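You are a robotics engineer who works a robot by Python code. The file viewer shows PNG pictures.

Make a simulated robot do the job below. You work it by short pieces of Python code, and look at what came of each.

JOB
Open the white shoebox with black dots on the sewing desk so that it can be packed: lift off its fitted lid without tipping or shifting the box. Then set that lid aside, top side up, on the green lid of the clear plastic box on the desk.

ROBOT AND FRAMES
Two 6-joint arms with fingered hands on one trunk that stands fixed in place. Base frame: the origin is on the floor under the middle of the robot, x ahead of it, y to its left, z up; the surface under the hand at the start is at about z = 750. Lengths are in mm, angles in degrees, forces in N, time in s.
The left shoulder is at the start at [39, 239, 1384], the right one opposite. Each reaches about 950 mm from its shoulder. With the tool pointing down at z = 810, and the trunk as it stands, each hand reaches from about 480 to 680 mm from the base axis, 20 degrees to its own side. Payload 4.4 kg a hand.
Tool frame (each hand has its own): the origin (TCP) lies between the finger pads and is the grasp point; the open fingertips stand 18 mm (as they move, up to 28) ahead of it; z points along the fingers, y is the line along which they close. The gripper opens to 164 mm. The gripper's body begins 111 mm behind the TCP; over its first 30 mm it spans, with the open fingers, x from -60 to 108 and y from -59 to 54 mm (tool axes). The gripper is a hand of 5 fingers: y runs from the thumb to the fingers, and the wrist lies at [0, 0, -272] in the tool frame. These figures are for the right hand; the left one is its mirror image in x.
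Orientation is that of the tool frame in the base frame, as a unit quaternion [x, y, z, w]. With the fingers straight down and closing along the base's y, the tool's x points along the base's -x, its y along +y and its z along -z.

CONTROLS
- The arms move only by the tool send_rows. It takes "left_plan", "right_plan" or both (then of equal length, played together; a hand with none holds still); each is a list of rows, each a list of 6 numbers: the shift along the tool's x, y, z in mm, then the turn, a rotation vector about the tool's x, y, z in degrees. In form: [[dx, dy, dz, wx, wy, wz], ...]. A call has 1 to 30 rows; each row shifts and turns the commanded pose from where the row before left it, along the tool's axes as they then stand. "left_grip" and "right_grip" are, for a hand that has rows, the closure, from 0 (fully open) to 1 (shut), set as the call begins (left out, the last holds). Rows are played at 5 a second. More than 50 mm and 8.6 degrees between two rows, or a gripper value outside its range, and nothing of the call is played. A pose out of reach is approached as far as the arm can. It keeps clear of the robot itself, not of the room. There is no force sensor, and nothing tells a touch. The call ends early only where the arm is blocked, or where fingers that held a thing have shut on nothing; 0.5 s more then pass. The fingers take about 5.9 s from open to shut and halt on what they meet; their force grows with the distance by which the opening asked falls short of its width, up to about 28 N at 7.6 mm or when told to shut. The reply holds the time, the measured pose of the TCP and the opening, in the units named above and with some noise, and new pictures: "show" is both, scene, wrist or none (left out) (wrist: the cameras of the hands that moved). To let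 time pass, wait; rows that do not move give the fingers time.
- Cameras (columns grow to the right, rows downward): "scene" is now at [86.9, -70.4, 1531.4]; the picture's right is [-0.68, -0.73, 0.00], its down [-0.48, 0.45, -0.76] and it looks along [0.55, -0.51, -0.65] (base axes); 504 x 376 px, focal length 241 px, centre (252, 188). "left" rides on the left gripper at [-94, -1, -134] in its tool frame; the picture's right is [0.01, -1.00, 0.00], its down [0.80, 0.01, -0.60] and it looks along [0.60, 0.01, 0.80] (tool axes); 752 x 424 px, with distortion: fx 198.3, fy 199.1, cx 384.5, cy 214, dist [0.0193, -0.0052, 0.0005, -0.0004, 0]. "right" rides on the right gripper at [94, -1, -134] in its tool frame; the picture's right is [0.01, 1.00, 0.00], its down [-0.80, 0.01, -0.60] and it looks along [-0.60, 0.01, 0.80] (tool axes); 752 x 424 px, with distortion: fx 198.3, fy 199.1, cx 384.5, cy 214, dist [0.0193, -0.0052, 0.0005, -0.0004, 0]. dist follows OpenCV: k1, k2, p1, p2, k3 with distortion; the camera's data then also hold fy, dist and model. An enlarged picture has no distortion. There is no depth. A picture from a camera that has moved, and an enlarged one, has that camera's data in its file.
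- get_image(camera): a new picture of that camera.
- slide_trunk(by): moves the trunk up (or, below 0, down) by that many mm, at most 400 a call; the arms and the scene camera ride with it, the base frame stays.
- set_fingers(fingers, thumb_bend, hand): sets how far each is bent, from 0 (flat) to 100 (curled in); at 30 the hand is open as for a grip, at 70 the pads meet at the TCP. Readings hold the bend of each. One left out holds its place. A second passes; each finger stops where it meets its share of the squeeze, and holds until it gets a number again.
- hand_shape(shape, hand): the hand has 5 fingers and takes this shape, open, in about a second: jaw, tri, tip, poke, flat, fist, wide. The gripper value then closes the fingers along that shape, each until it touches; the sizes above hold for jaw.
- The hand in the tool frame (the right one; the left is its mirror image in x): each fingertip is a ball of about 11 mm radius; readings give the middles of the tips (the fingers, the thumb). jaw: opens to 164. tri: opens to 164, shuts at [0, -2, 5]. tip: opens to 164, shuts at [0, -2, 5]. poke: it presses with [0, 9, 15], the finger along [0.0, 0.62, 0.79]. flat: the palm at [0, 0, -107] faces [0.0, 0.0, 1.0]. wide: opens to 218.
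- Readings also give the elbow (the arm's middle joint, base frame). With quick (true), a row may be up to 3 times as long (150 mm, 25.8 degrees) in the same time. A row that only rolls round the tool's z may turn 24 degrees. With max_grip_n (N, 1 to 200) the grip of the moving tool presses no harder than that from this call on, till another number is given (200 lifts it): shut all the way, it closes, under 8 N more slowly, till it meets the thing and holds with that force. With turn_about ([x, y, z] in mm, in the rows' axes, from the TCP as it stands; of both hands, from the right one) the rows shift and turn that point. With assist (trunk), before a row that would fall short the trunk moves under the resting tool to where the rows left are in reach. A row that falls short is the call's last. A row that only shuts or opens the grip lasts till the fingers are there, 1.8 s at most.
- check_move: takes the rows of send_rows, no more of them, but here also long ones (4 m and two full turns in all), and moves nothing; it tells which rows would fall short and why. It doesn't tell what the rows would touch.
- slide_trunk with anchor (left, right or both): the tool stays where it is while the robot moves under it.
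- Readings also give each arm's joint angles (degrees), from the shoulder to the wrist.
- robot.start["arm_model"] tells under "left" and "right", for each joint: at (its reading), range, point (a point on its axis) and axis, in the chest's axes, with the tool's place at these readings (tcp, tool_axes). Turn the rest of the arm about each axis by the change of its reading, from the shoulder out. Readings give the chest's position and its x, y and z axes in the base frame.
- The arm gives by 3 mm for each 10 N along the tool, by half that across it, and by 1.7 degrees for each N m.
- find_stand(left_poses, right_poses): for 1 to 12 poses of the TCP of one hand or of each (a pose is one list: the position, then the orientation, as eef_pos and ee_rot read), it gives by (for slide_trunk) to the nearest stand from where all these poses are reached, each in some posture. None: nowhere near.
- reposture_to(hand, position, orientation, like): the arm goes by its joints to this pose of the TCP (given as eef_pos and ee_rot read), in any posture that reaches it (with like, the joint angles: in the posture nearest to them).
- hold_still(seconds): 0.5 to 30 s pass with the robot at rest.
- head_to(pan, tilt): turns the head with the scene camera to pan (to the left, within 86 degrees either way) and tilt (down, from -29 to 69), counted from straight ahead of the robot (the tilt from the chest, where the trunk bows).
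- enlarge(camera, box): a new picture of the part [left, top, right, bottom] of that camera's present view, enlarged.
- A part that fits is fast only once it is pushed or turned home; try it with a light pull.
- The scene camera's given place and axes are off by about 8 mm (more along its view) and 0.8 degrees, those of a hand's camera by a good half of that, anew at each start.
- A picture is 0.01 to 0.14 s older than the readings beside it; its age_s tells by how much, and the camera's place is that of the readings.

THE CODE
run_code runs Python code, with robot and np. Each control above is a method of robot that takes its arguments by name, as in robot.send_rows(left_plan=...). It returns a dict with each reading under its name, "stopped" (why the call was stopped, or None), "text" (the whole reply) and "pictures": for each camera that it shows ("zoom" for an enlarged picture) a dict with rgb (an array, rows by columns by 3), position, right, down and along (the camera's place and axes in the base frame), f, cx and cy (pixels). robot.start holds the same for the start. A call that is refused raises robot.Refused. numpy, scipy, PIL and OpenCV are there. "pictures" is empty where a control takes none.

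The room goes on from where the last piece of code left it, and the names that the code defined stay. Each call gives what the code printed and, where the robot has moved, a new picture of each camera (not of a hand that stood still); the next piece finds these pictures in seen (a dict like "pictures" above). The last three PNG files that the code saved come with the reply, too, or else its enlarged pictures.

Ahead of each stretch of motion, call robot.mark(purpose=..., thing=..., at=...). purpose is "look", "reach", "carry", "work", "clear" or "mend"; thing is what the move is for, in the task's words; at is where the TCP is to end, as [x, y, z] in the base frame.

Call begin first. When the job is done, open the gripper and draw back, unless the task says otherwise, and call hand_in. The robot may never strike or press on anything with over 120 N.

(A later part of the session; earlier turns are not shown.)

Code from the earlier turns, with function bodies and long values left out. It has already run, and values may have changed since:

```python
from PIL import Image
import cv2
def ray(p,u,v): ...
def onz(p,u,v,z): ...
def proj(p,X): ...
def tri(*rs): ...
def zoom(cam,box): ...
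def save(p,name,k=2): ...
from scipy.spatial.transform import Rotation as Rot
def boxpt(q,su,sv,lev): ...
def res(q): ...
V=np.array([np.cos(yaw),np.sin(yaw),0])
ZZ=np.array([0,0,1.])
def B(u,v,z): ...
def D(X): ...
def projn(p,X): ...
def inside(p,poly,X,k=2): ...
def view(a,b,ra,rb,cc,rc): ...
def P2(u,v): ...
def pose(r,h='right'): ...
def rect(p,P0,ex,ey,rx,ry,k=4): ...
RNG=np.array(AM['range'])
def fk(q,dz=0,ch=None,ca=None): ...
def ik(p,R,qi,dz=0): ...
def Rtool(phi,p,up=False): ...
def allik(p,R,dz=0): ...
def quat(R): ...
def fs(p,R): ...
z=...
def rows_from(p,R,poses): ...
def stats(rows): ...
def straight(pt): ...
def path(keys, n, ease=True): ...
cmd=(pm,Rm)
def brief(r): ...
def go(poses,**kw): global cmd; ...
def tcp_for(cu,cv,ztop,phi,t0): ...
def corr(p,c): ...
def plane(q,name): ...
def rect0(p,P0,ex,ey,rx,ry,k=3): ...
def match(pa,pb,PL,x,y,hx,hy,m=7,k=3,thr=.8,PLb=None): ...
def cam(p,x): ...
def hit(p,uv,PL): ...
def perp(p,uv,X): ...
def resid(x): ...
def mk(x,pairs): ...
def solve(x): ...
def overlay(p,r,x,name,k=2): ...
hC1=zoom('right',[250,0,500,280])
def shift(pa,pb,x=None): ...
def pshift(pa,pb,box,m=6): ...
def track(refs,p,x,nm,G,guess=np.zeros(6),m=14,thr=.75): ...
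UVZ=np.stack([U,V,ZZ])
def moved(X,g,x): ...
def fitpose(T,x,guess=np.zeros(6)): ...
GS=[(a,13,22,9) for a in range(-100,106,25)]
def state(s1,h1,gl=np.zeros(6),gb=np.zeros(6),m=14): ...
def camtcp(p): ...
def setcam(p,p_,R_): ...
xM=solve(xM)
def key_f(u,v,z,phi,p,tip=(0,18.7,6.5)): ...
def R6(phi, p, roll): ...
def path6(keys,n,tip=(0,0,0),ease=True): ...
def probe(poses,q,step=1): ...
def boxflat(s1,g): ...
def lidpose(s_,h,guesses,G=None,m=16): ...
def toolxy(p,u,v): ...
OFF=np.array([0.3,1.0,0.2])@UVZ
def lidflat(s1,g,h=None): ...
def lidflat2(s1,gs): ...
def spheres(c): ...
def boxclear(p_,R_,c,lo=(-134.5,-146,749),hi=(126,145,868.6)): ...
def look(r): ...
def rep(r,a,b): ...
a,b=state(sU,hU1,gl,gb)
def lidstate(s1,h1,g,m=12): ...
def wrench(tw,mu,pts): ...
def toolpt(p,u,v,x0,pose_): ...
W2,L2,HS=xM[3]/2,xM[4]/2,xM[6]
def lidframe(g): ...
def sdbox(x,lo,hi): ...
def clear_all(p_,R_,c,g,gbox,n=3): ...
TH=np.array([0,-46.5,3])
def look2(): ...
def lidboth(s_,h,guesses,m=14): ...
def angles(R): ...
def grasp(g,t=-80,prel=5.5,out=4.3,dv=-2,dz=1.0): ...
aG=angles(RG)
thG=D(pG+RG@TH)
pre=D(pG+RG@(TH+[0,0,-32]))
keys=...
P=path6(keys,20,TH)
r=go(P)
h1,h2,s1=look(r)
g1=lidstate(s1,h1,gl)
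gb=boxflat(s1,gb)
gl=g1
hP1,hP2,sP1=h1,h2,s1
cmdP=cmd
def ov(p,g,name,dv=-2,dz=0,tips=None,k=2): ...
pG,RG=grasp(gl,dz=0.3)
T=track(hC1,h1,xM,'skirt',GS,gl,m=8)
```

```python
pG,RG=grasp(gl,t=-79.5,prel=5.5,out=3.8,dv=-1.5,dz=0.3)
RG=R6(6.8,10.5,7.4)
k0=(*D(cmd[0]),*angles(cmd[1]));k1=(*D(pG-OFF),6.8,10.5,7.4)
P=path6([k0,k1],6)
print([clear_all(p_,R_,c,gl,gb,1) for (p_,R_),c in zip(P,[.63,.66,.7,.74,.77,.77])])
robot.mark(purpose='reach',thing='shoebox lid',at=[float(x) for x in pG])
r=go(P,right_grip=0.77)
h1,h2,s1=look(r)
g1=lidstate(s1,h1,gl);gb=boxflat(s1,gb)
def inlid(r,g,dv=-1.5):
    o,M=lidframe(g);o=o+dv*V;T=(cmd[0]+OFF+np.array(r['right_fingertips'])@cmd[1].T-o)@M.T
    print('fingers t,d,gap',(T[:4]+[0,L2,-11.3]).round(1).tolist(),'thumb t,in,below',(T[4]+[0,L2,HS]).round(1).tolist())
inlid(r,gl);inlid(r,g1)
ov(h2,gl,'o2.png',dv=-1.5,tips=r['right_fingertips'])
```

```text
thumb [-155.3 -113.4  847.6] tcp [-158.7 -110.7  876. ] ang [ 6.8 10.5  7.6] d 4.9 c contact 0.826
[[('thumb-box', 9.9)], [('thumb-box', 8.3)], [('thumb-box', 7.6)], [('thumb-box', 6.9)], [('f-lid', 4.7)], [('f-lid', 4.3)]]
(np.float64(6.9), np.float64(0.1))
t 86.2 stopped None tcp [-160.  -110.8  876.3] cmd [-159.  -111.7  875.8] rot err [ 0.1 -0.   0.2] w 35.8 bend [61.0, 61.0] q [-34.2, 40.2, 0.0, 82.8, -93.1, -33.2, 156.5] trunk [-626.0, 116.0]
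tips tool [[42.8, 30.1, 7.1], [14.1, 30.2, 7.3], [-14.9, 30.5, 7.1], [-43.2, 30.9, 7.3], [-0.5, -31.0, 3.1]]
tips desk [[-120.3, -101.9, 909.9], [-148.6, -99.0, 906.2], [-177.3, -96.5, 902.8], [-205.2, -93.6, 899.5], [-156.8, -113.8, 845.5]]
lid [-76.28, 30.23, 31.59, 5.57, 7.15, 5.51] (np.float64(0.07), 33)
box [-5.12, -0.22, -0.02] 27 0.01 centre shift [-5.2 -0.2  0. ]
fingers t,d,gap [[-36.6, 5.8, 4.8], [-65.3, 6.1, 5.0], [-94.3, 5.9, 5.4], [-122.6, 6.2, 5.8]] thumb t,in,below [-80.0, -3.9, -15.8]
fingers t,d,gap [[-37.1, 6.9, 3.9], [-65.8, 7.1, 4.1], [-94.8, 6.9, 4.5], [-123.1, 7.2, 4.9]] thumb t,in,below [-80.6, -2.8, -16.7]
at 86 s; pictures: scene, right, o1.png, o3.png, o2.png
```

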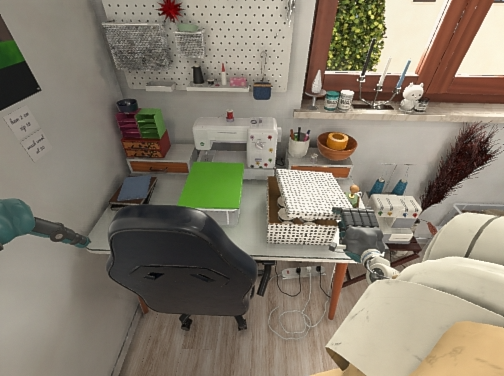

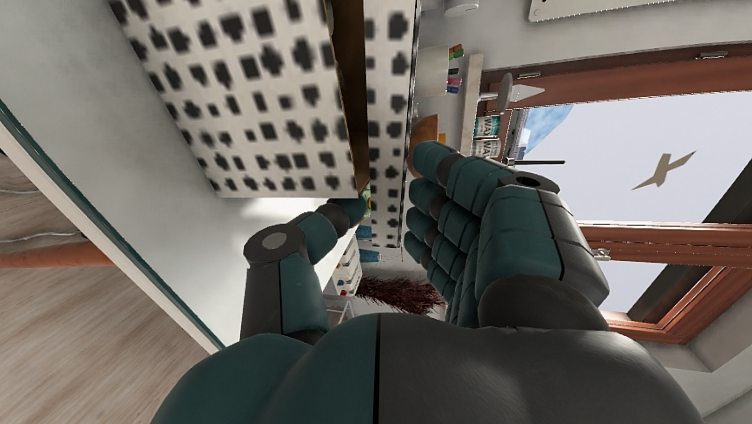

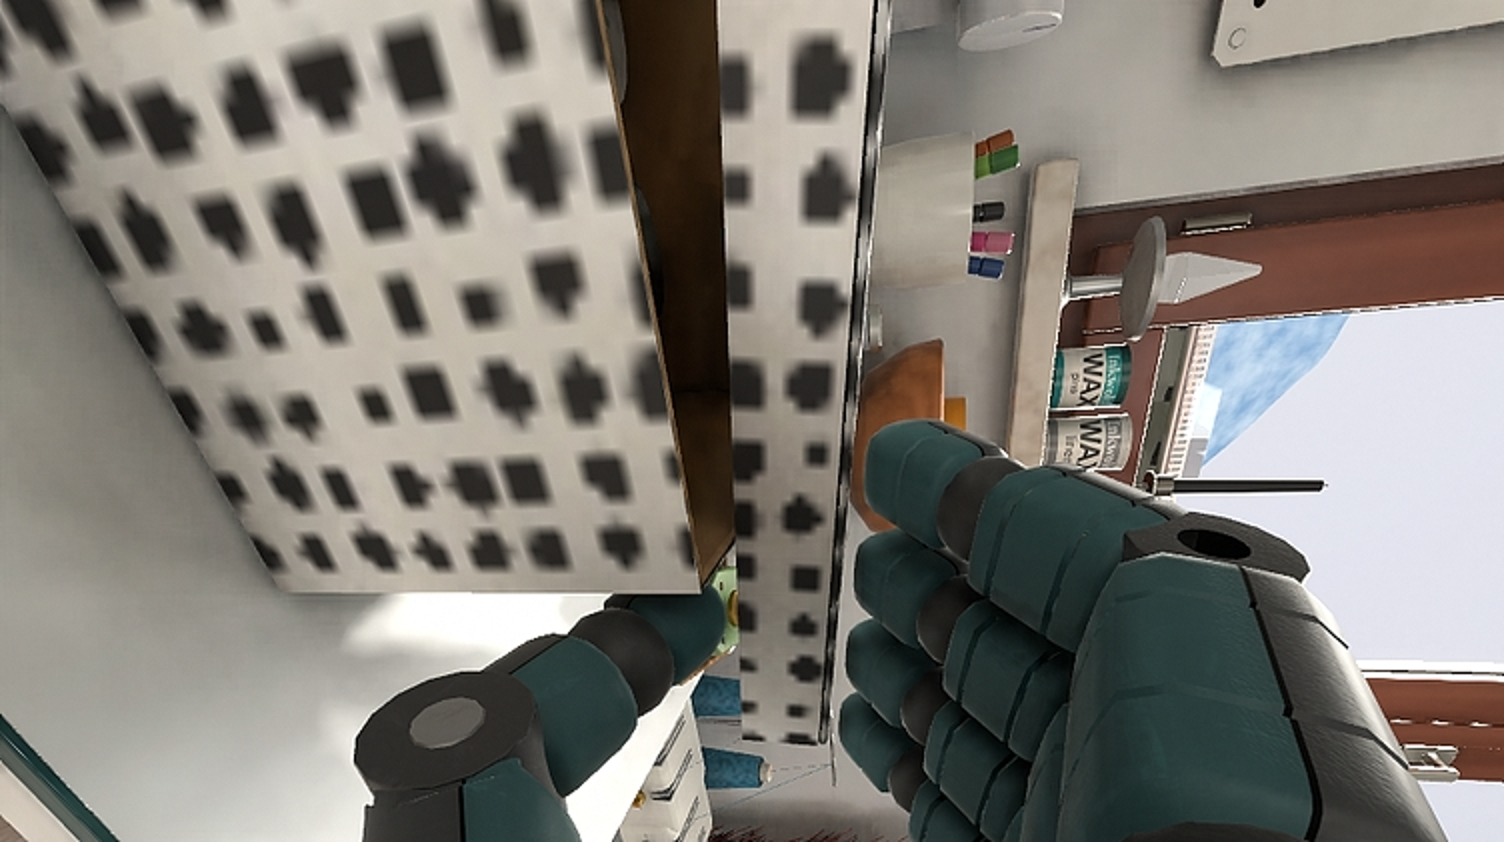

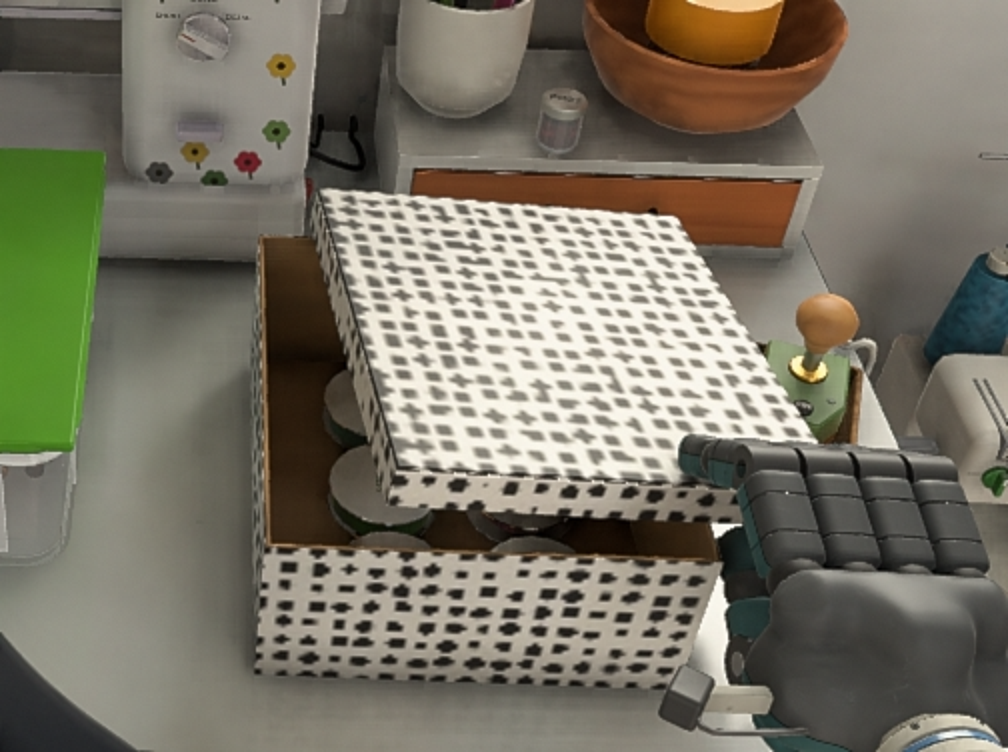

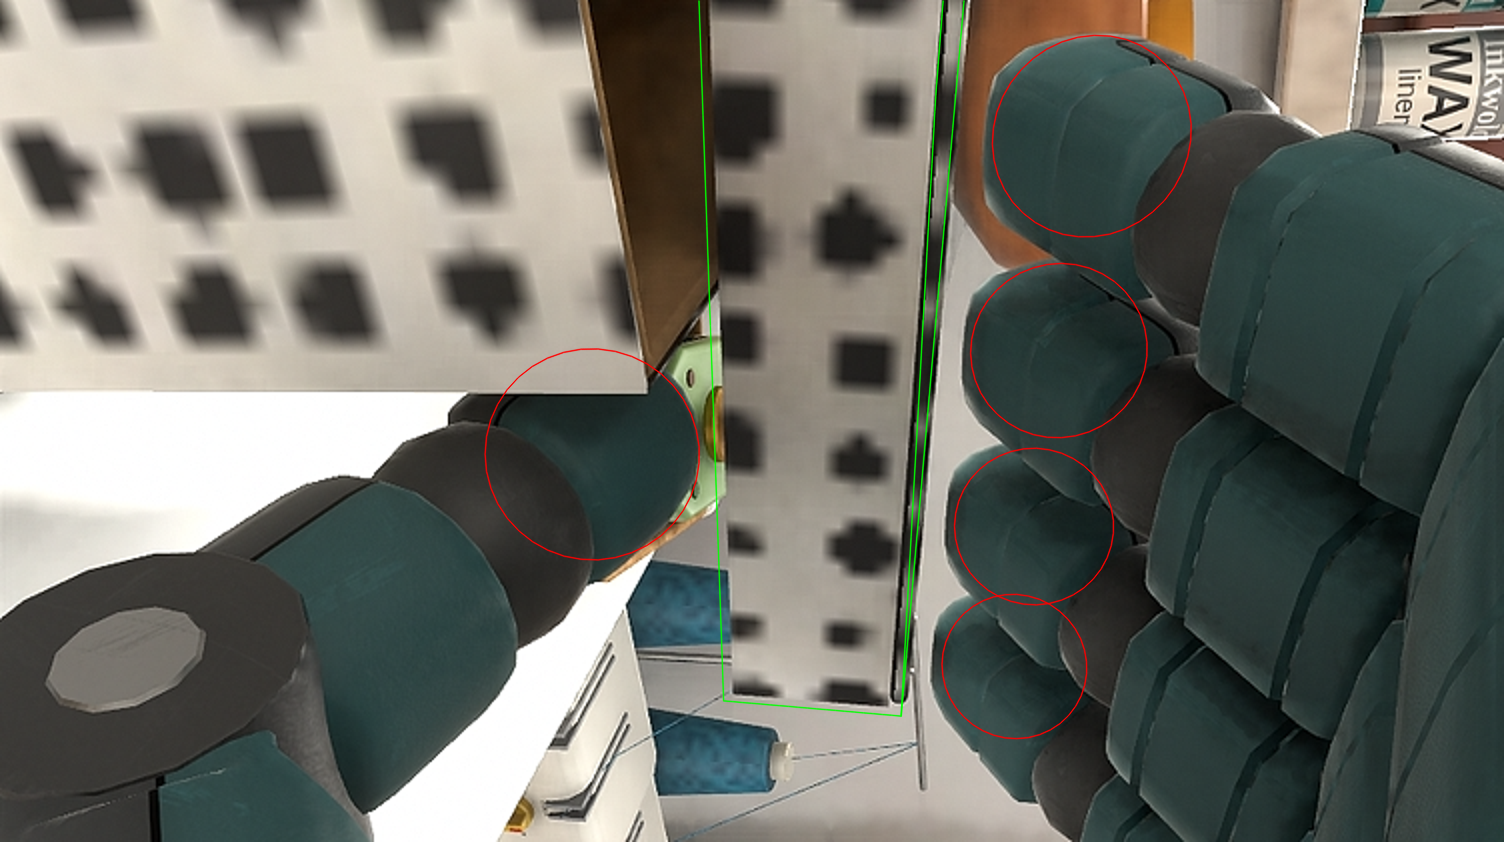

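```python
hQ1,hQ2,sQ1=h1,h2,s1;gl=g1
robot.mark(purpose='reach',thing='shoebox lid',at=[float(x) for x in pG])
r=go([cmd]*5,right_grip=0.88)
h1,h2,s1=look(r)
g1=lidstate(s1,h1,gl);gb=boxflat(s1,gb);inlid(r,g1)
```

```text
(np.float64(0.0), np.float64(0.0))
t 88.0 stopped None tcp [-160.  -110.8  876.6] cmd [-159.  -111.7  875.8] rot err [-0.1 -0.1  0.2] w 27.3 bend [64.0, 64.0] q [-34.1, 40.1, 0.0, 82.7, -93.3, -33.3, 156.6] trunk [-626.0, 116.0]
tips tool [[43.3, 23.9, 5.5], [13.6, 23.7, 6.5], [-13.9, 24.3, 6.3], [-42.9, 24.2, 6.0], [-0.1, -24.7, 2.3]]
tips desk [[-119.3, -104.8, 904.5], [-148.5, -101.1, 900.3], [-175.7, -98.6, 897.3], [-204.4, -96.3, 893.6], [-157.2, -113.3, 852.1]]
lid [-76.44, 29.91, 31.21, 5.54, 7.16, 5.43] (np.float64(0.06), 33)
box [-5.16, -0.38, -0.04] 27 0.01 centre shift [-5.3 -0.4  0. ]
fingers t,d,gap [[-36.5, 5.0, -1.7], [-66.2, 6.1, -1.9], [-93.7, 6.0, -1.2], [-122.7, 5.7, -1.2]] thumb t,in,below [-80.0, -2.6, -9.9]
at 88 s; pictures: scene, right, o1.png, o2.png, o3.png
```

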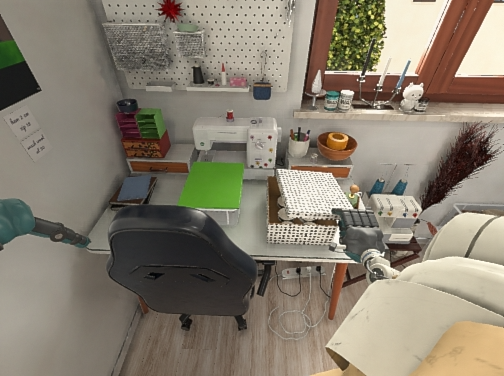

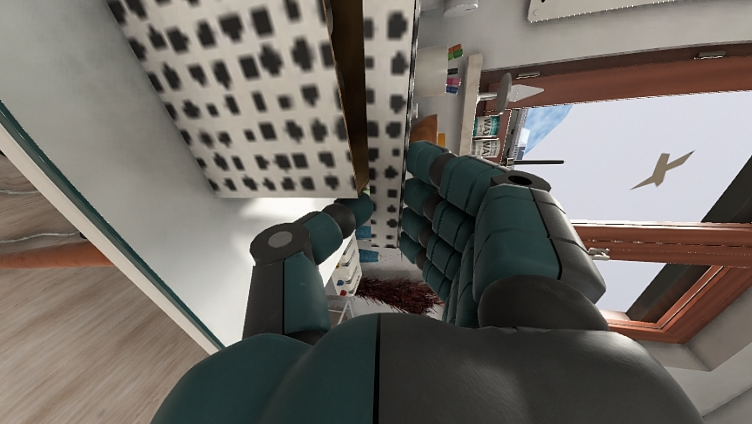

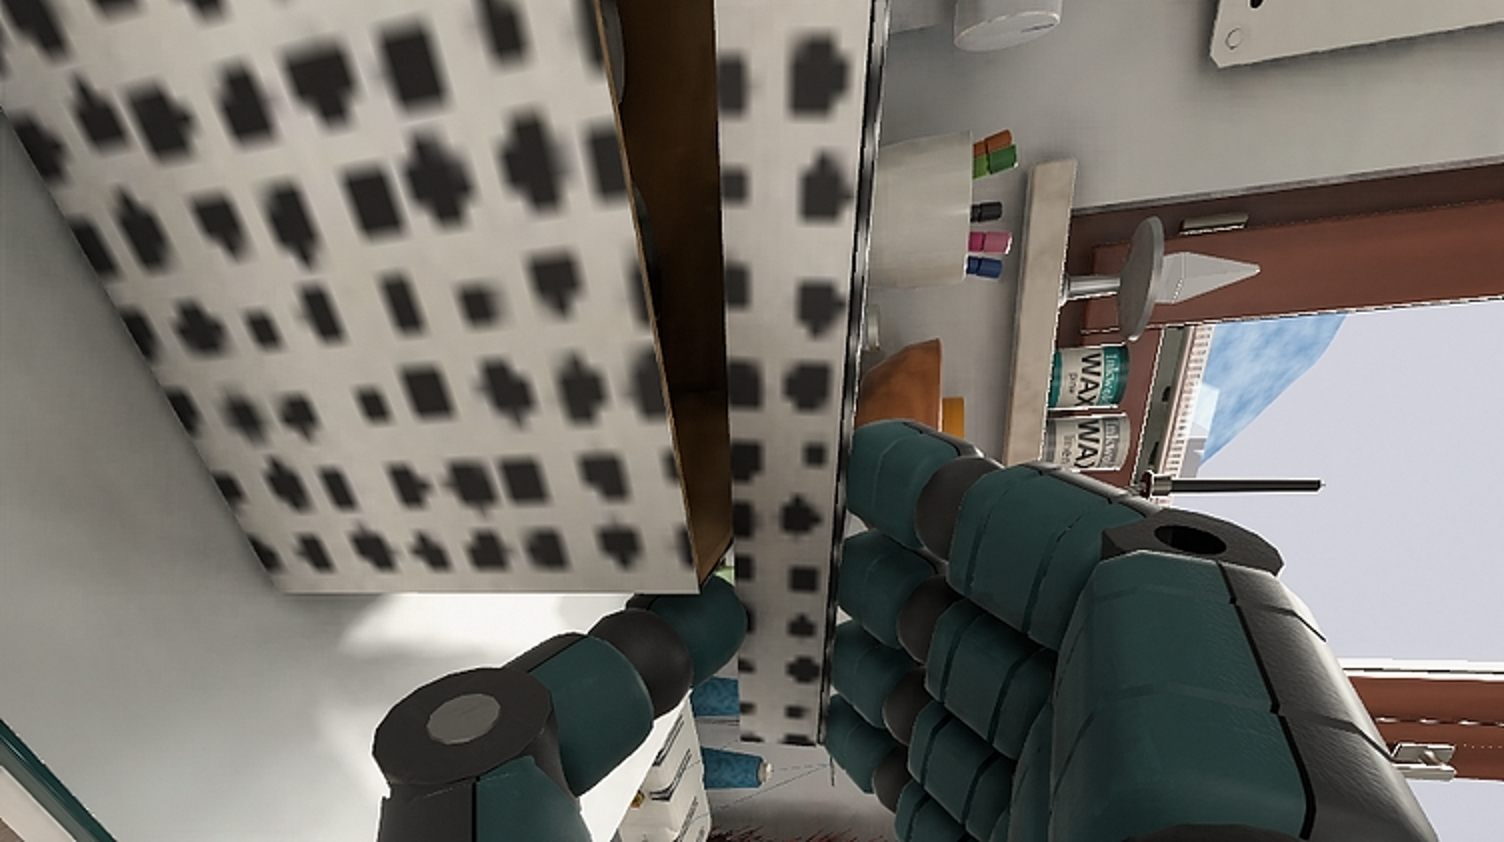

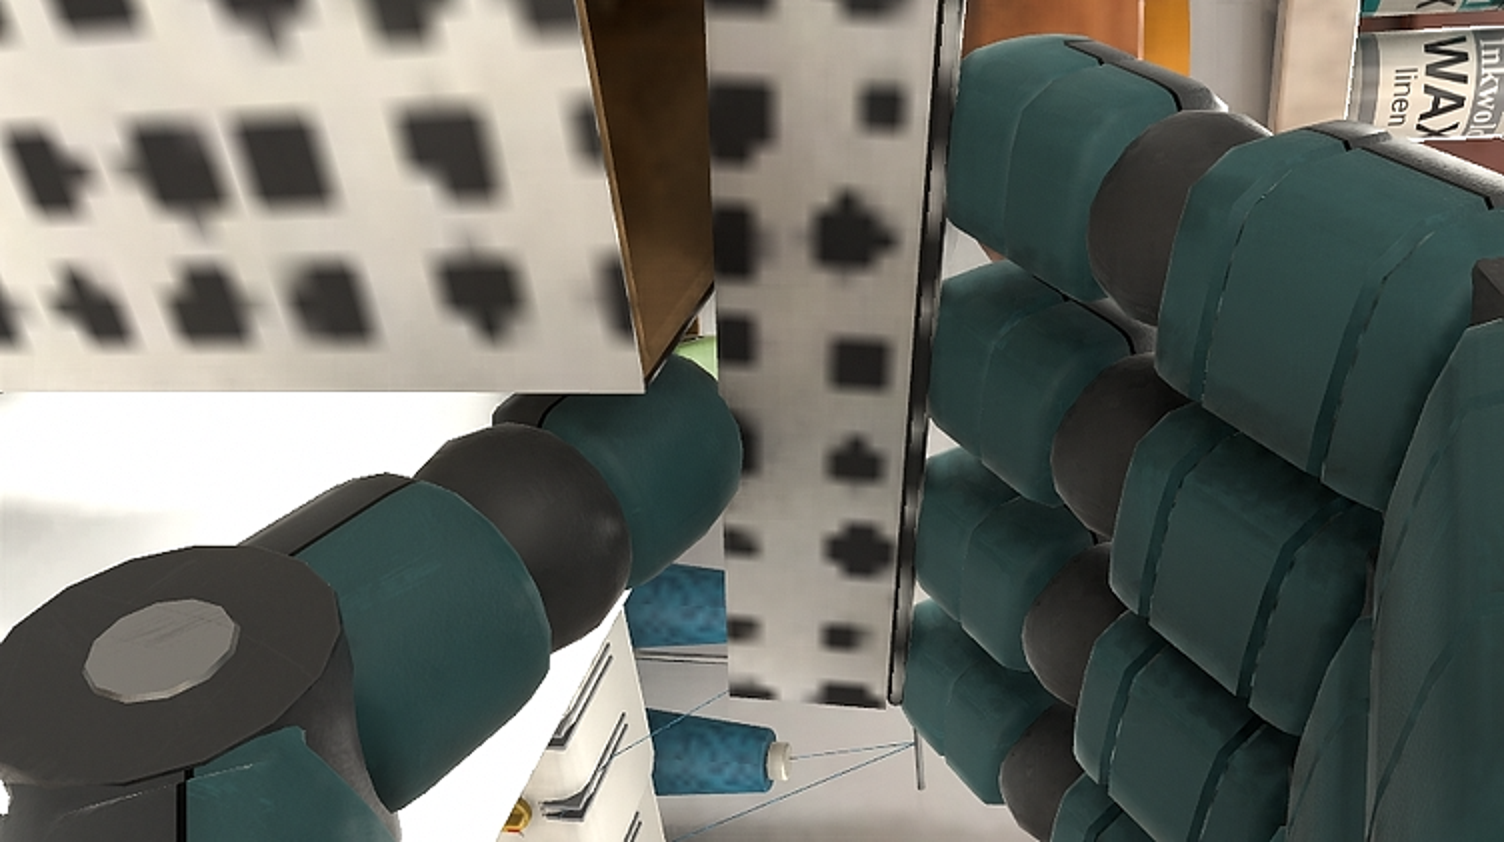

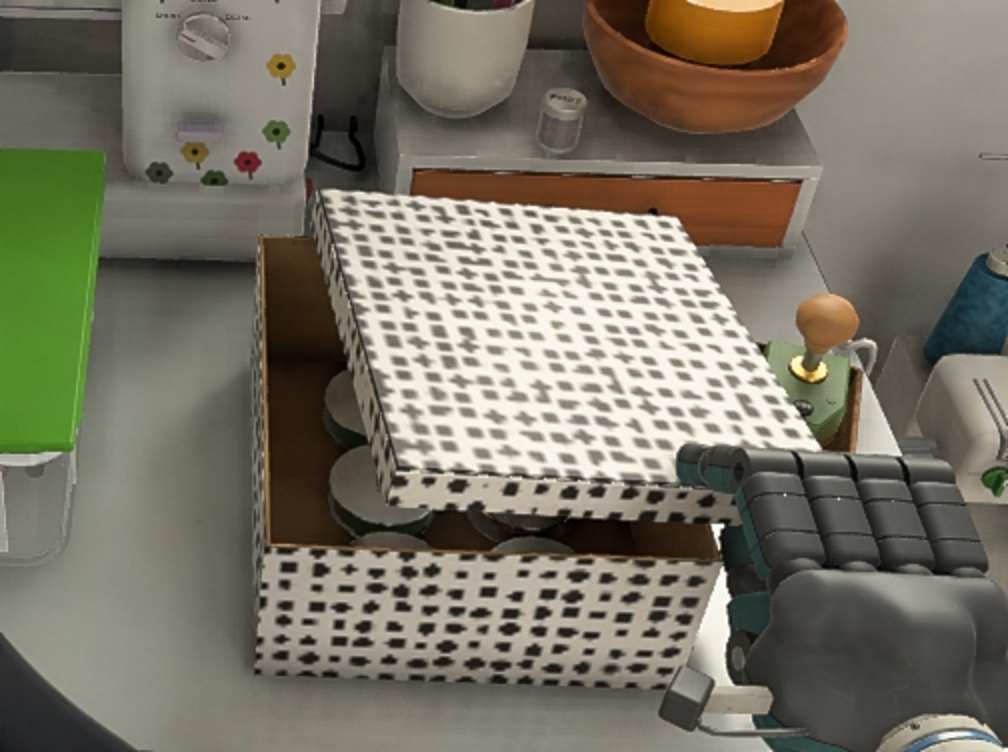

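```python
hR1,hR2,sR1=h1,h2,s1;gl=g1;cmdR=cmd;glR=gl.copy()
def gpred(c1,c0,g0):
    Rd=c1[1]@c0[1].T;c00=boxpt(xM[:9],0,-1,'t')
    Rg=Rd@Rot.from_rotvec(np.radians(g0[3:])@UVZ).as_matrix();t=c1[0]+OFF+Rd@(c00+g0[:3]@UVZ-c0[0]-OFF)-c00
    return np.r_[UVZ@t,np.degrees(UVZ@Rot.from_matrix(Rg).as_rotvec())]
def corners(g):return [D(moved(boxpt(xM[:9],su,sv,'s'),g,xM)).round(1).tolist() for su,sv in[(1,-1),(-1,-1),(-1,1),(1,1)]]
k0=np.array((*D(cmd[0]),*angles(cmd[1])));k1=k0+[0,0,10,0,-3,-1]
P=path6([k0,k1],6)
gp=gpred(P[-1],cmdR,glR);print(gp,corners(gp));q=probe(P,np.array(r['right_joint angles']),6)
robot.mark(purpose='carry',thing='shoebox lid',at=[float(x) for x in P[-1][0]])
r=go(P)
h1,h2,s1=look(r)
g1=lidpose(s1,h1,[gp,gp+[0,0,0,3,0,0],gp+[0,0,0,5,1,0]]);g1=lidstate(s1,h1,g1);gb=boxflat(s1,gb);inlid(r,g1);print('dev',g1-gp,corners(g1))
```

```text
[-76.2  28.5  40.2   2.5   6.4   5.7] [[50.2, -128.5, 894.9], [-206.0, -102.3, 865.6], [-175.5, 184.3, 854.9], [80.7, 158.1, 884.2]]
tcp [-159.  -111.7  885.8] q [-33.3  39.3  81.1 -97.7 -35.5 158.9] 0.0 chair [237, 355, 279] low finger [-209.6  -87.2  971.8] PIP [-159.6 -173.4  833.8]
(np.float64(2.2), np.float64(0.7))
t 89.5 stopped None tcp [-159.1 -110.5  886. ] cmd [-159.  -111.7  885.8] rot err [0.2 0.  0.2] w 27.5 bend [64.0, 64.0] q [-34.2, 39.6, 0.0, 82.5, -96.8, -35.9, 158.3] trunk [-626.0, 116.0]
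tips tool [[43.3, 23.9, 5.5], [13.6, 23.7, 6.5], [-13.9, 24.3, 6.3], [-42.9, 24.2, 6.0], [-0.3, -23.4, 1.2]]
tips desk [[-118.0, -106.1, 913.7], [-147.2, -102.0, 910.0], [-174.4, -99.3, 907.5], [-203.1, -96.6, 904.1], [-156.9, -112.7, 862.8]]
lid [-76.44, 28.11, 40.01, 6.92, 6.16, 5.99] (np.float64(0.01), 28)
lid [-75.99, 27.24, 40.97, 6.98, 6.13, 5.93] (np.float64(0.05), 33)
box [-5.18, -0.31, -0.02] 27 0.01 centre shift [-5.2 -0.3  0. ]
fingers t,d,gap [[-36.9, 5.6, -2.0], [-66.6, 6.7, -2.1], [-94.1, 6.6, -1.4], [-123.1, 6.3, -1.4]] thumb t,in,below [-80.6, 0.7, -9.4]
dev [ 0.2 -1.2  0.8  4.5 -0.2  0.2] [[50.1, -131.8, 895.9], [-206.0, -105.9, 866.6], [-173.5, 178.8, 833.3], [82.7, 152.9, 862.6]]
at 90 s; pictures: scene, right, o1.png, o2.png, o3.png
```

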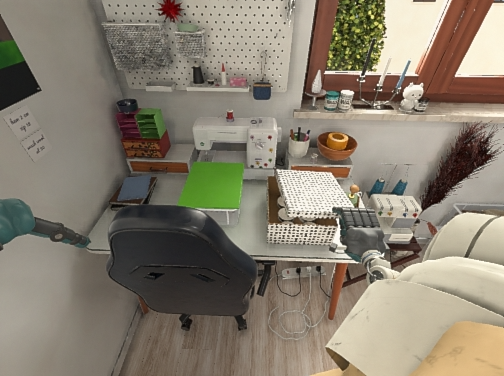

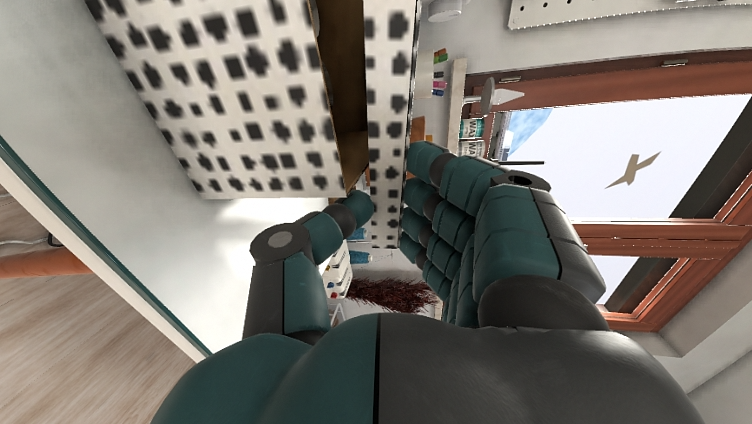

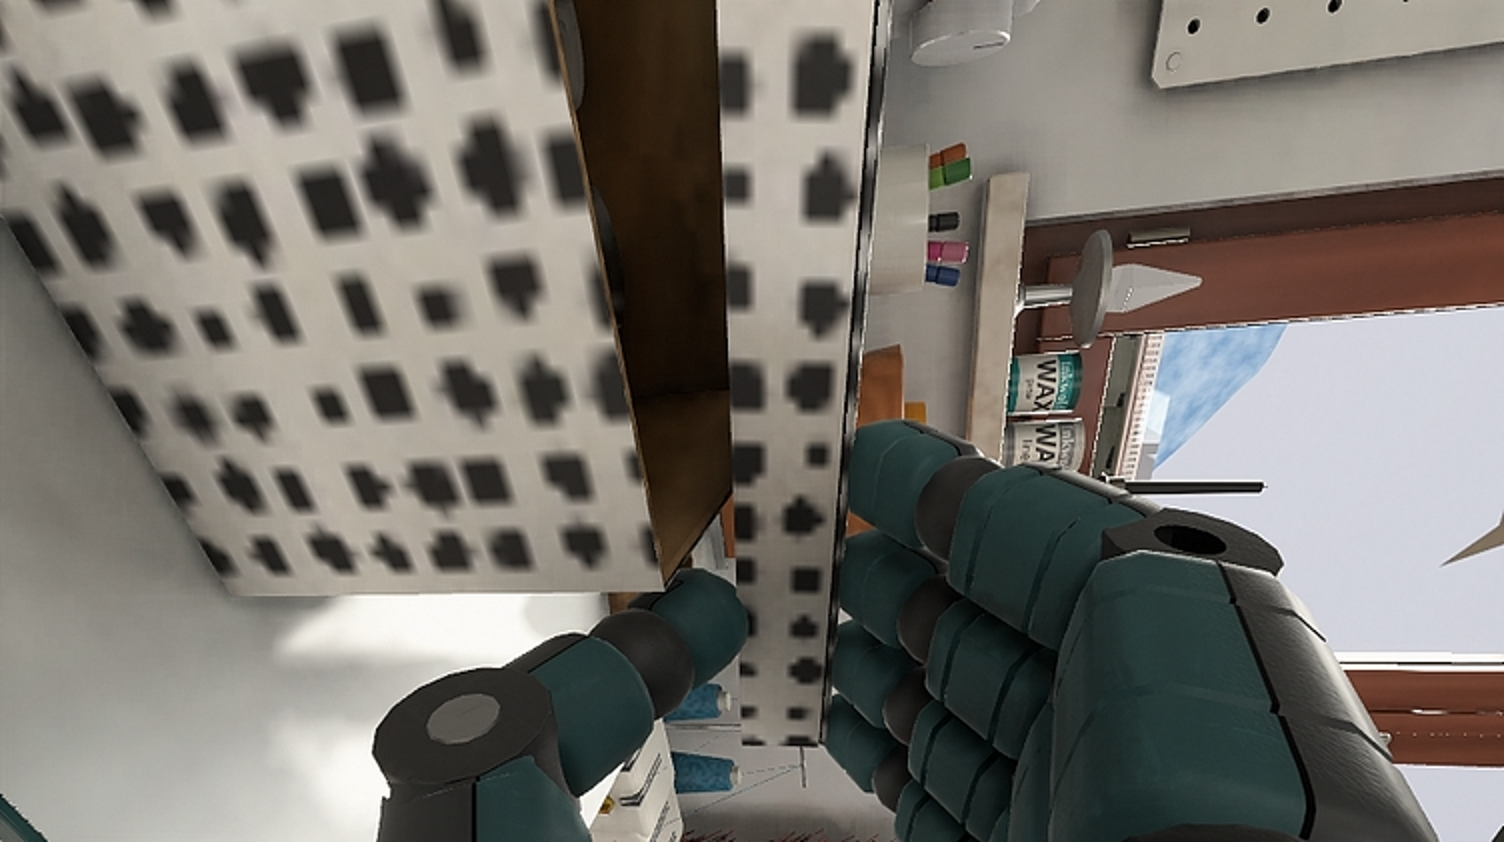

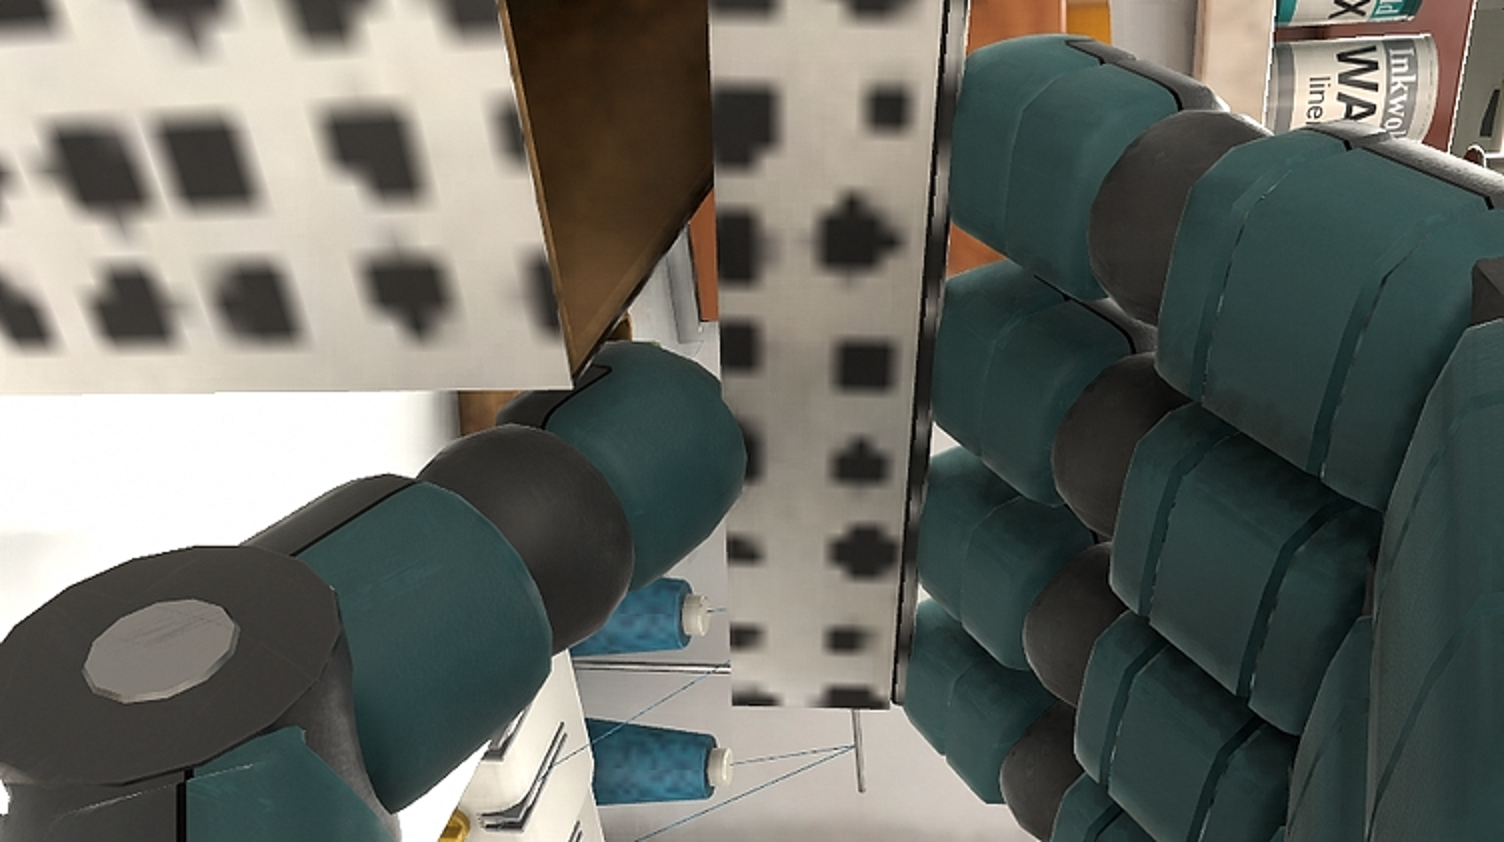

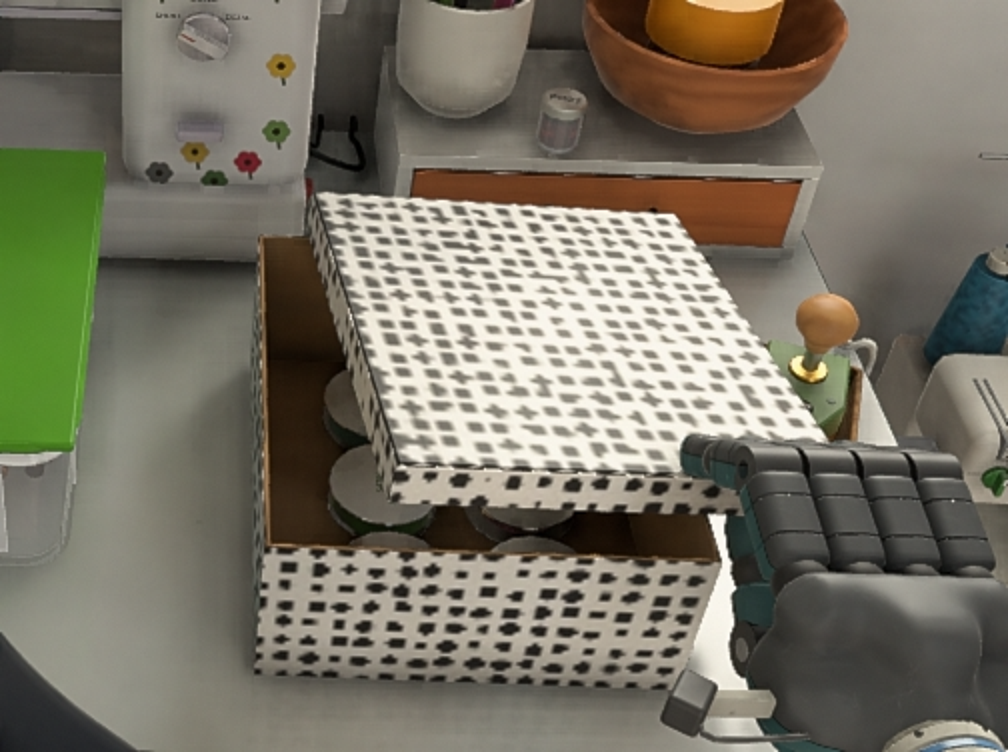

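```python
hS1,hS2,sS1=h1,h2,s1;gl=g1
BX={'thumb tip':(325,240,355,290),'thumb tip nail':(245,198,285,220),'tDIP':(215,210,315,300),'tPIP':(35,295,130,360),'f1':(500,15,600,110),'f2':(480,135,560,230),'f4':(465,315,520,385),'dot hi':(415,215,450,245),'dot lo':(362,262,390,285),'dot hi2':(410,260,446,290),'dot lo2':(356,95,385,140),'dot hi0':(403,95,452,132)}
for k,b in BX.items():print(k,'close',pshift(hQ2,hR2,b,30),'lift',pshift(hR2,hS2,b,10))
a=np.concatenate([p['rgb'][130:400,190:540] for p in(hQ2,hR2,hS2)],1)
Image.fromarray(a).resize((2100,540),Image.BICUBIC).save('o1.png')
z=zoom('right',[345,175,425,260]);save(z,'o2.png')
print(r['text'])
```

```text
thumb tip close None lift (-5.37, 7.0, 0.91)
thumb tip nail close (21.99, 1.15, 0.93) lift (1.73, 0.78, 0.79)
tDIP close None lift (-5.91, 7.07, 0.81)
tPIP close (16.97, -4.13, 0.98) lift (-0.09, -0.0, 1.0)
Traceback (most recent call last):
  File "code68", line 4, in <module>
    for k,b in BX.items():print(k,'close',pshift(hQ2,hR2,b,30),'lift',pshift(hR2,hS2,b,10))
                                          ~~~~~~^^^^^^^^^^^^^^
  File "code21", line 5, in pshift
    S=cv2.matchTemplate(Bm[y0-m:y1+m,x0-m:x1+m],A[y0:y1,x0:x1],cv2.TM_CCOEFF_NORMED);j,i=np.unravel_index(S.argmax(),S.shape)
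cv2.error: OpenCV(4.12.0) /io/opencv/modules/imgproc/src/templmatch.cpp:1179: error: (-215:Assertion failed) _img.size().height <= _templ.size().height && _img.size().width <= _templ.size().width in function 'matchTemplate'
at 90 s; pictures: none, as the robot has not moved
```

```python
for k,b in BX.items():print(k,'lift',pshift(hR2,hS2,b,10))
a=np.concatenate([p['rgb'][130:400,190:540] for p in(hR2,hS2)],1)
Image.fromarray(a).resize((2100,810),Image.BICUBIC).save('o1.png')
z=zoom('right',[345,175,425,260]);save(z,'o2.png')
print(r['text'])
```

```text
thumb tip lift (-5.37, 7.0, 0.91)
thumb tip nail lift (1.73, 0.78, 0.79)
tDIP lift (-5.91, 7.07, 0.81)
tPIP lift (-0.09, -0.0, 1.0)
f1 lift (0.49, -0.12, 0.9)
f2 lift (0.56, 0.12, 0.94)
f4 lift (-0.19, -0.62, 0.98)
dot hi lift (2.44, 1.08, 0.99)
dot lo lift (2.16, 3.82, 0.99)
dot hi2 lift (2.32, 0.91, 0.99)
dot lo2 lift (2.33, 2.82, 1.0)
dot hi0 lift (3.1, 0.93, 0.99)
clock: 89.5
left_eef_pos: [632.6, 83.7, 1040.1]
left_ee_rot: [0.0, 1.0, 0.001, -0.001]
left_gripper_width: 163.9
left_shape: jaw
left_bend: [30.0, 30.0]
left_fingertips: [[-43.0, 92.3, 5.8], [-14.5, 92.8, 6.0], [14.1, 93.1, 5.3], [43.1, 93.8, 5.5], [-0.8, -97.5, 2.4]]
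left_joint angles: [56.9, -0.9, 0.0, 62.8, 7.6, -116.1, 108.6]
left_elbow: [337.6, 180.4, 1199.8]
right_eef_pos: [290.9, -722.6, 886.0]
right_ee_rot: [0.696, 0.288, 0.32, 0.575]
right_gripper_width: 27.5
right_shape: jaw
right_bend: [64.0, 64.0]
right_fingertips: [[43.3, 23.9, 5.5], [13.6, 23.7, 6.5], [-13.9, 24.3, 6.3], [-42.9, 24.2, 6.0], [-0.3, -23.4, 1.2]]
right_joint angles: [-34.2, 39.6, 0.0, 82.5, -96.8, -35.9, 158.3]
right_elbow: [-148.2, -452.4, 1142.8]
right joints allow a turn about the tool's z of: [10.0, -330.0]
trunk travel left (down, up): [-626.0, 116.0]
chest position: [6.3, -3.4, 1373.5]
chest axes: [[1.0, 0.0, -0.0069], [0.0, 1.0, 0.0033], [0.0069, -0.0033, 1.0]]
head pan, tilt: [-42.9, 40.4]
at 90 s; pictures: o2.png
```

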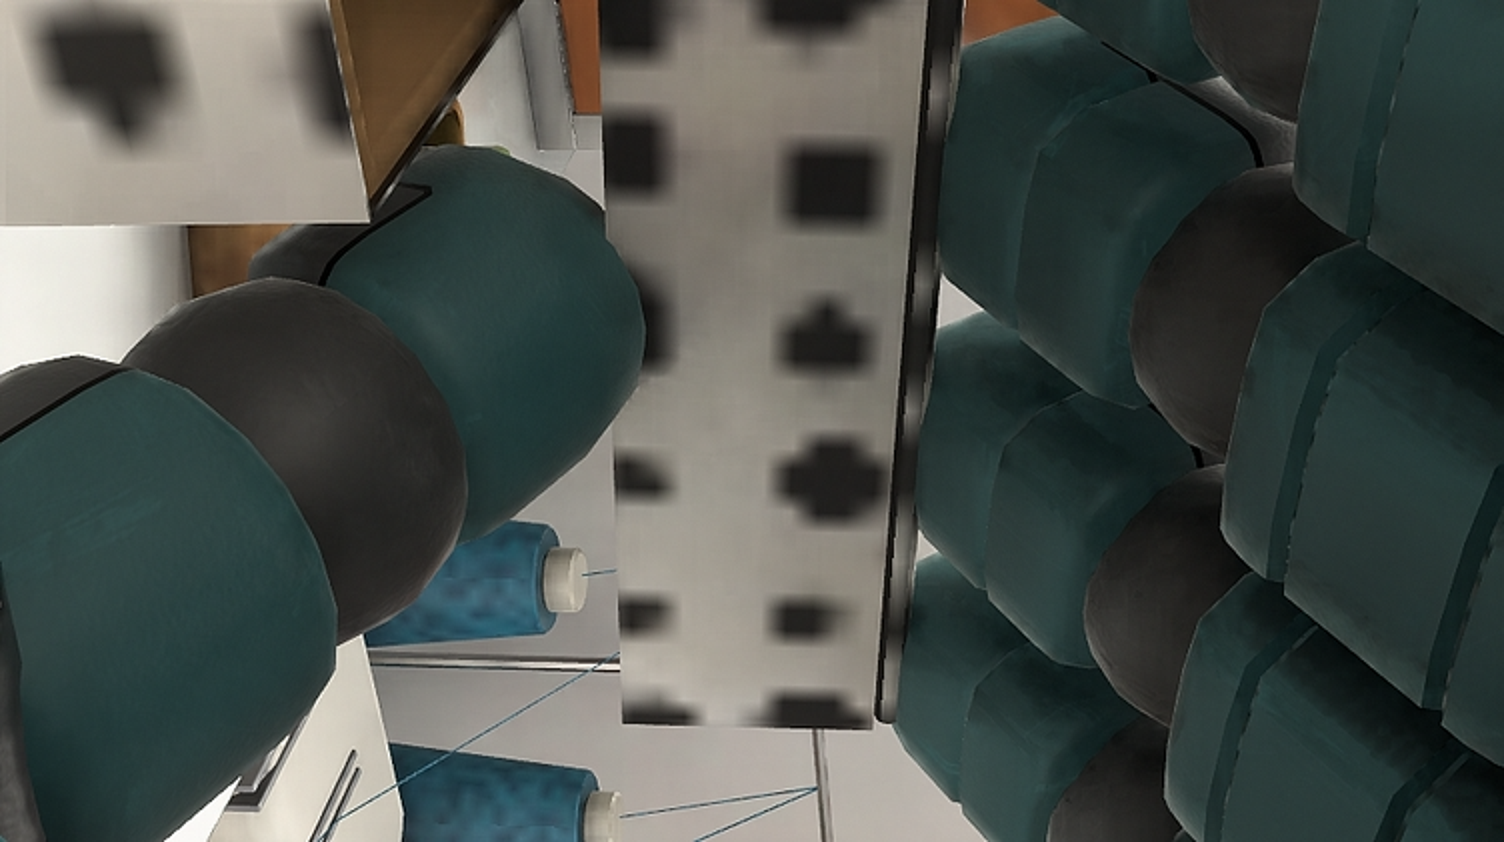

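```python
print(RNG)
q=np.array(r['right_joint angles'])
for (u,v,z,phi) in [(-158,-75,888,7),(-158,-75,950,7),(-150,-80,1020,7),(0,-70,1030,15),(120,-40,1030,22),(207,0,1030,28),(207,0,990,28),(207,0,948,28),(207,0,948,20),(207,0,948,14),(207,0,915,20)]:
    out=[]
    for p in(10,5,0,-5,-10):
        q1,e=ik(B(u,v,z),R6(phi,p,0),q);out.append((p,q1[4:].round().astype(int).tolist(),round(float(e))))
    print((u,v,z,phi),out)
```

```text
[[ -66.  170.]
 [ -23.  147.]
 [   0.    0.]
 [   2.  144.]
 [-164.  164.]
 [-115.  115.]
 [-172.  172.]]
(-158, -75, 888, 7) [(10, [-92, -31, 150], 0), (5, [-103, -36, 159], 0), (0, [-112, -42, 166], 0), (-5, [-120, -48, 172], 0), (-10, [-122, -53, 172], 11)]
(-158, -75, 950, 7) [(10, [-74, -35, 139], 0), (5, [-85, -37, 146], 0), (0, [-96, -41, 153], 0), (-5, [-105, -45, 160], 0), (-10, [-112, -50, 166], 0)]
(-150, -80, 1020, 7) [(10, [-58, -44, 134], 0), (5, [-67, -44, 138], 0), (0, [-77, -45, 142], 0), (-5, [-87, -47, 147], 0), (-10, [-96, -50, 153], 0)]
(0, -70, 1030, 15) [(10, [-46, -37, 105], 0), (5, [-59, -36, 112], 0), (0, [-72, -36, 121], 0), (-5, [-86, -37, 131], 0), (-10, [-98, -39, 140], 0)]
(120, -40, 1030, 22) [(10, [-33, -30, 78], 0), (5, [-49, -26, 91], 0), (0, [-69, -25, 107], 0), (-5, [-88, -26, 124], 0), (-10, [-106, -29, 139], 0)]
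(207, 0, 1030, 28) [(10, [-21, -22, 59], 0), (5, [-41, -18, 77], 0), (0, [-70, -16, 104], 0), (-5, [-100, -18, 131], 0), (-10, [-121, -23, 150], 0)]
(207, 0, 990, 28) [(10, [-31, -17, 66], 0), (5, [-61, -14, 94], 0), (0, [-96, -15, 127], 0), (-5, [-120, -20, 150], 0), (-10, [-134, -28, 163], 0)]
(207, 0, 948, 28) [(10, [-51, -12, 83], 0), (5, [-92, -12, 123], 0), (0, [-121, -18, 151], 0), (-5, [-136, -25, 165], 0), (-10, [-144, -34, 172], 1)]
(207, 0, 948, 20) [(10, [-52, -22, 82], 0), (5, [-77, -21, 104], 0), (0, [-100, -23, 126], 0), (-5, [-118, -28, 143], 0), (-10, [-130, -36, 155], 0)]
(207, 0, 948, 14) [(10, [-55, -29, 82], 0), (5, [-74, -28, 99], 0), (0, [-93, -29, 117], 0), (-5, [-109, -33, 132], 0), (-10, [-122, -39, 144], 0)]
(207, 0, 915, 20) [(10, [-67, -19, 96], 0), (5, [-94, -21, 121], 0), (0, [-115, -25, 141], 0), (-5, [-129, -33, 154], 0), (-10, [-138, -42, 163], 0)]
at 90 s; pictures: none, as the robot has not moved
```

```python
PZ=(cmdP[0]+OFF,cmdP[1]);PS=(cmd[0]+OFF,cmd[1])
print('DIP c.6',toolpt(hP2,368,540,0,PZ),'c.87',toolpt(hS2,522,540,0,PS),'edge',toolpt(hS2,633,545,0,PS))
for x0 in(12,16,20):print('PIP',x0,toolpt(hP1,395,738,x0,PZ),toolpt(hS1,463,717,x0,PS),'rim',toolpt(hS1,551,712,x0,PS))
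print('mid link top',toolpt(hS2,550,640,0,PS),toolpt(hS1,600,790,0,PS))
# triangulate PIP disc centre with the scene view
a=ray(cam(hS1,xM),463/2,717/2);b=ray(cam(sS1,xM),739/2,648/2);X=tri(a,b);X=X[0] if isinstance(X,tuple) else X
print('PIP disc tool',PS[1].T@(X-PS[0]))
print('finger DIP',toolpt(hS2,1190,225,43,PS),toolpt(hS2,1088,225,43,PS))
```

```text
DIP c.6 [  0.  -55.5 -16.4] c.87 [  0.  -36.9 -16. ] edge [  0.  -23.3 -16.6]
PIP 12 [ 12.  -74.4 -53.6] [ 12.  -64.1 -47.8] rim [ 12.  -47.3 -46. ]
PIP 16 [ 16.  -71.  -57.4] [ 16.  -61.2 -51.9] rim [ 16.  -45.2 -50.2]
PIP 20 [ 20.  -67.6 -61.2] [ 20.  -58.2 -55.9] rim [ 20.  -43.1 -54.4]
mid link top [  0.  -30.5 -33.4] [  0.  -37.3 -55.5]
PIP disc tool [ 16.4 -60.9 -52.3]
finger DIP [ 43.   36.  -16.9] [ 43.   25.6 -17.2]
at 90 s; pictures: none, as the robot has not moved
```

```python
k0=np.array((*D(cmd[0]),*angles(cmd[1])));k1=k0+[-11,2,-7,0,0,0.8]
P=path6([k0,k0+[-7,1.3,-2,0,0,.3],k1],5)
robot.mark(purpose='mend',thing='shoebox lid',at=[float(x) for x in P[-1][0]])
cS=cmd
r=go(P)
h1,h2,s1=look(r)
gp=gpred(cmd,cS,gl)
g1=lidpose(s1,h1,[gp+[0,0,0,-1,0,0]]);g1=lidstate(s1,h1,g1);gb=boxflat(s1,gb);inlid(r,g1);print('dev',g1-gp,corners(g1))
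save(s1,'o3.png')
```

```text
(np.float64(3.3), np.float64(0.2))
t 91.0 stopped None tcp [-170.3 -110.4  879.4] cmd [-170.  -109.7  878.8] rot err [ 0.1 -0.1  0.1] w 26.8 bend [64.0, 64.0] q [-33.6, 39.6, 0.0, 79.4, -100.3, -36.2, 163.2] trunk [-626.0, 116.0]
tips tool [[43.3, 23.9, 5.5], [13.6, 23.7, 6.5], [-13.9, 24.3, 6.3], [-42.9, 24.2, 6.0], [-0.3, -23.4, 1.2]]
tips desk [[-129.5, -105.8, 907.6], [-158.7, -101.9, 903.6], [-186.0, -99.3, 900.7], [-214.6, -96.7, 897.0], [-167.9, -112.6, 856.2]]
lid [-88.37, 30.3, 33.99, 6.14, 6.97, 6.07] (np.float64(0.01), 28)
lid [-87.95, 29.39, 34.98, 6.21, 6.95, 6.03] (np.float64(0.05), 33)
box [-5.16, -0.3, -0.02] 27 0.01 centre shift [-5.2 -0.3  0. ]
fingers t,d,gap [[-36.3, 5.7, -2.1], [-66.0, 6.7, -2.2], [-93.5, 6.5, -1.6], [-122.5, 6.1, -1.6]] thumb t,in,below [-80.0, -0.1, -9.4]
dev [-0.6 -0.  -0.1 -0.8  0.   0.2] [[38.4, -129.5, 891.6], [-217.3, -103.2, 858.8], [-184.3, 181.9, 829.7], [71.4, 155.6, 862.5]]
at 91 s; pictures: scene, right, o1.png, o2.png, o3.png
```

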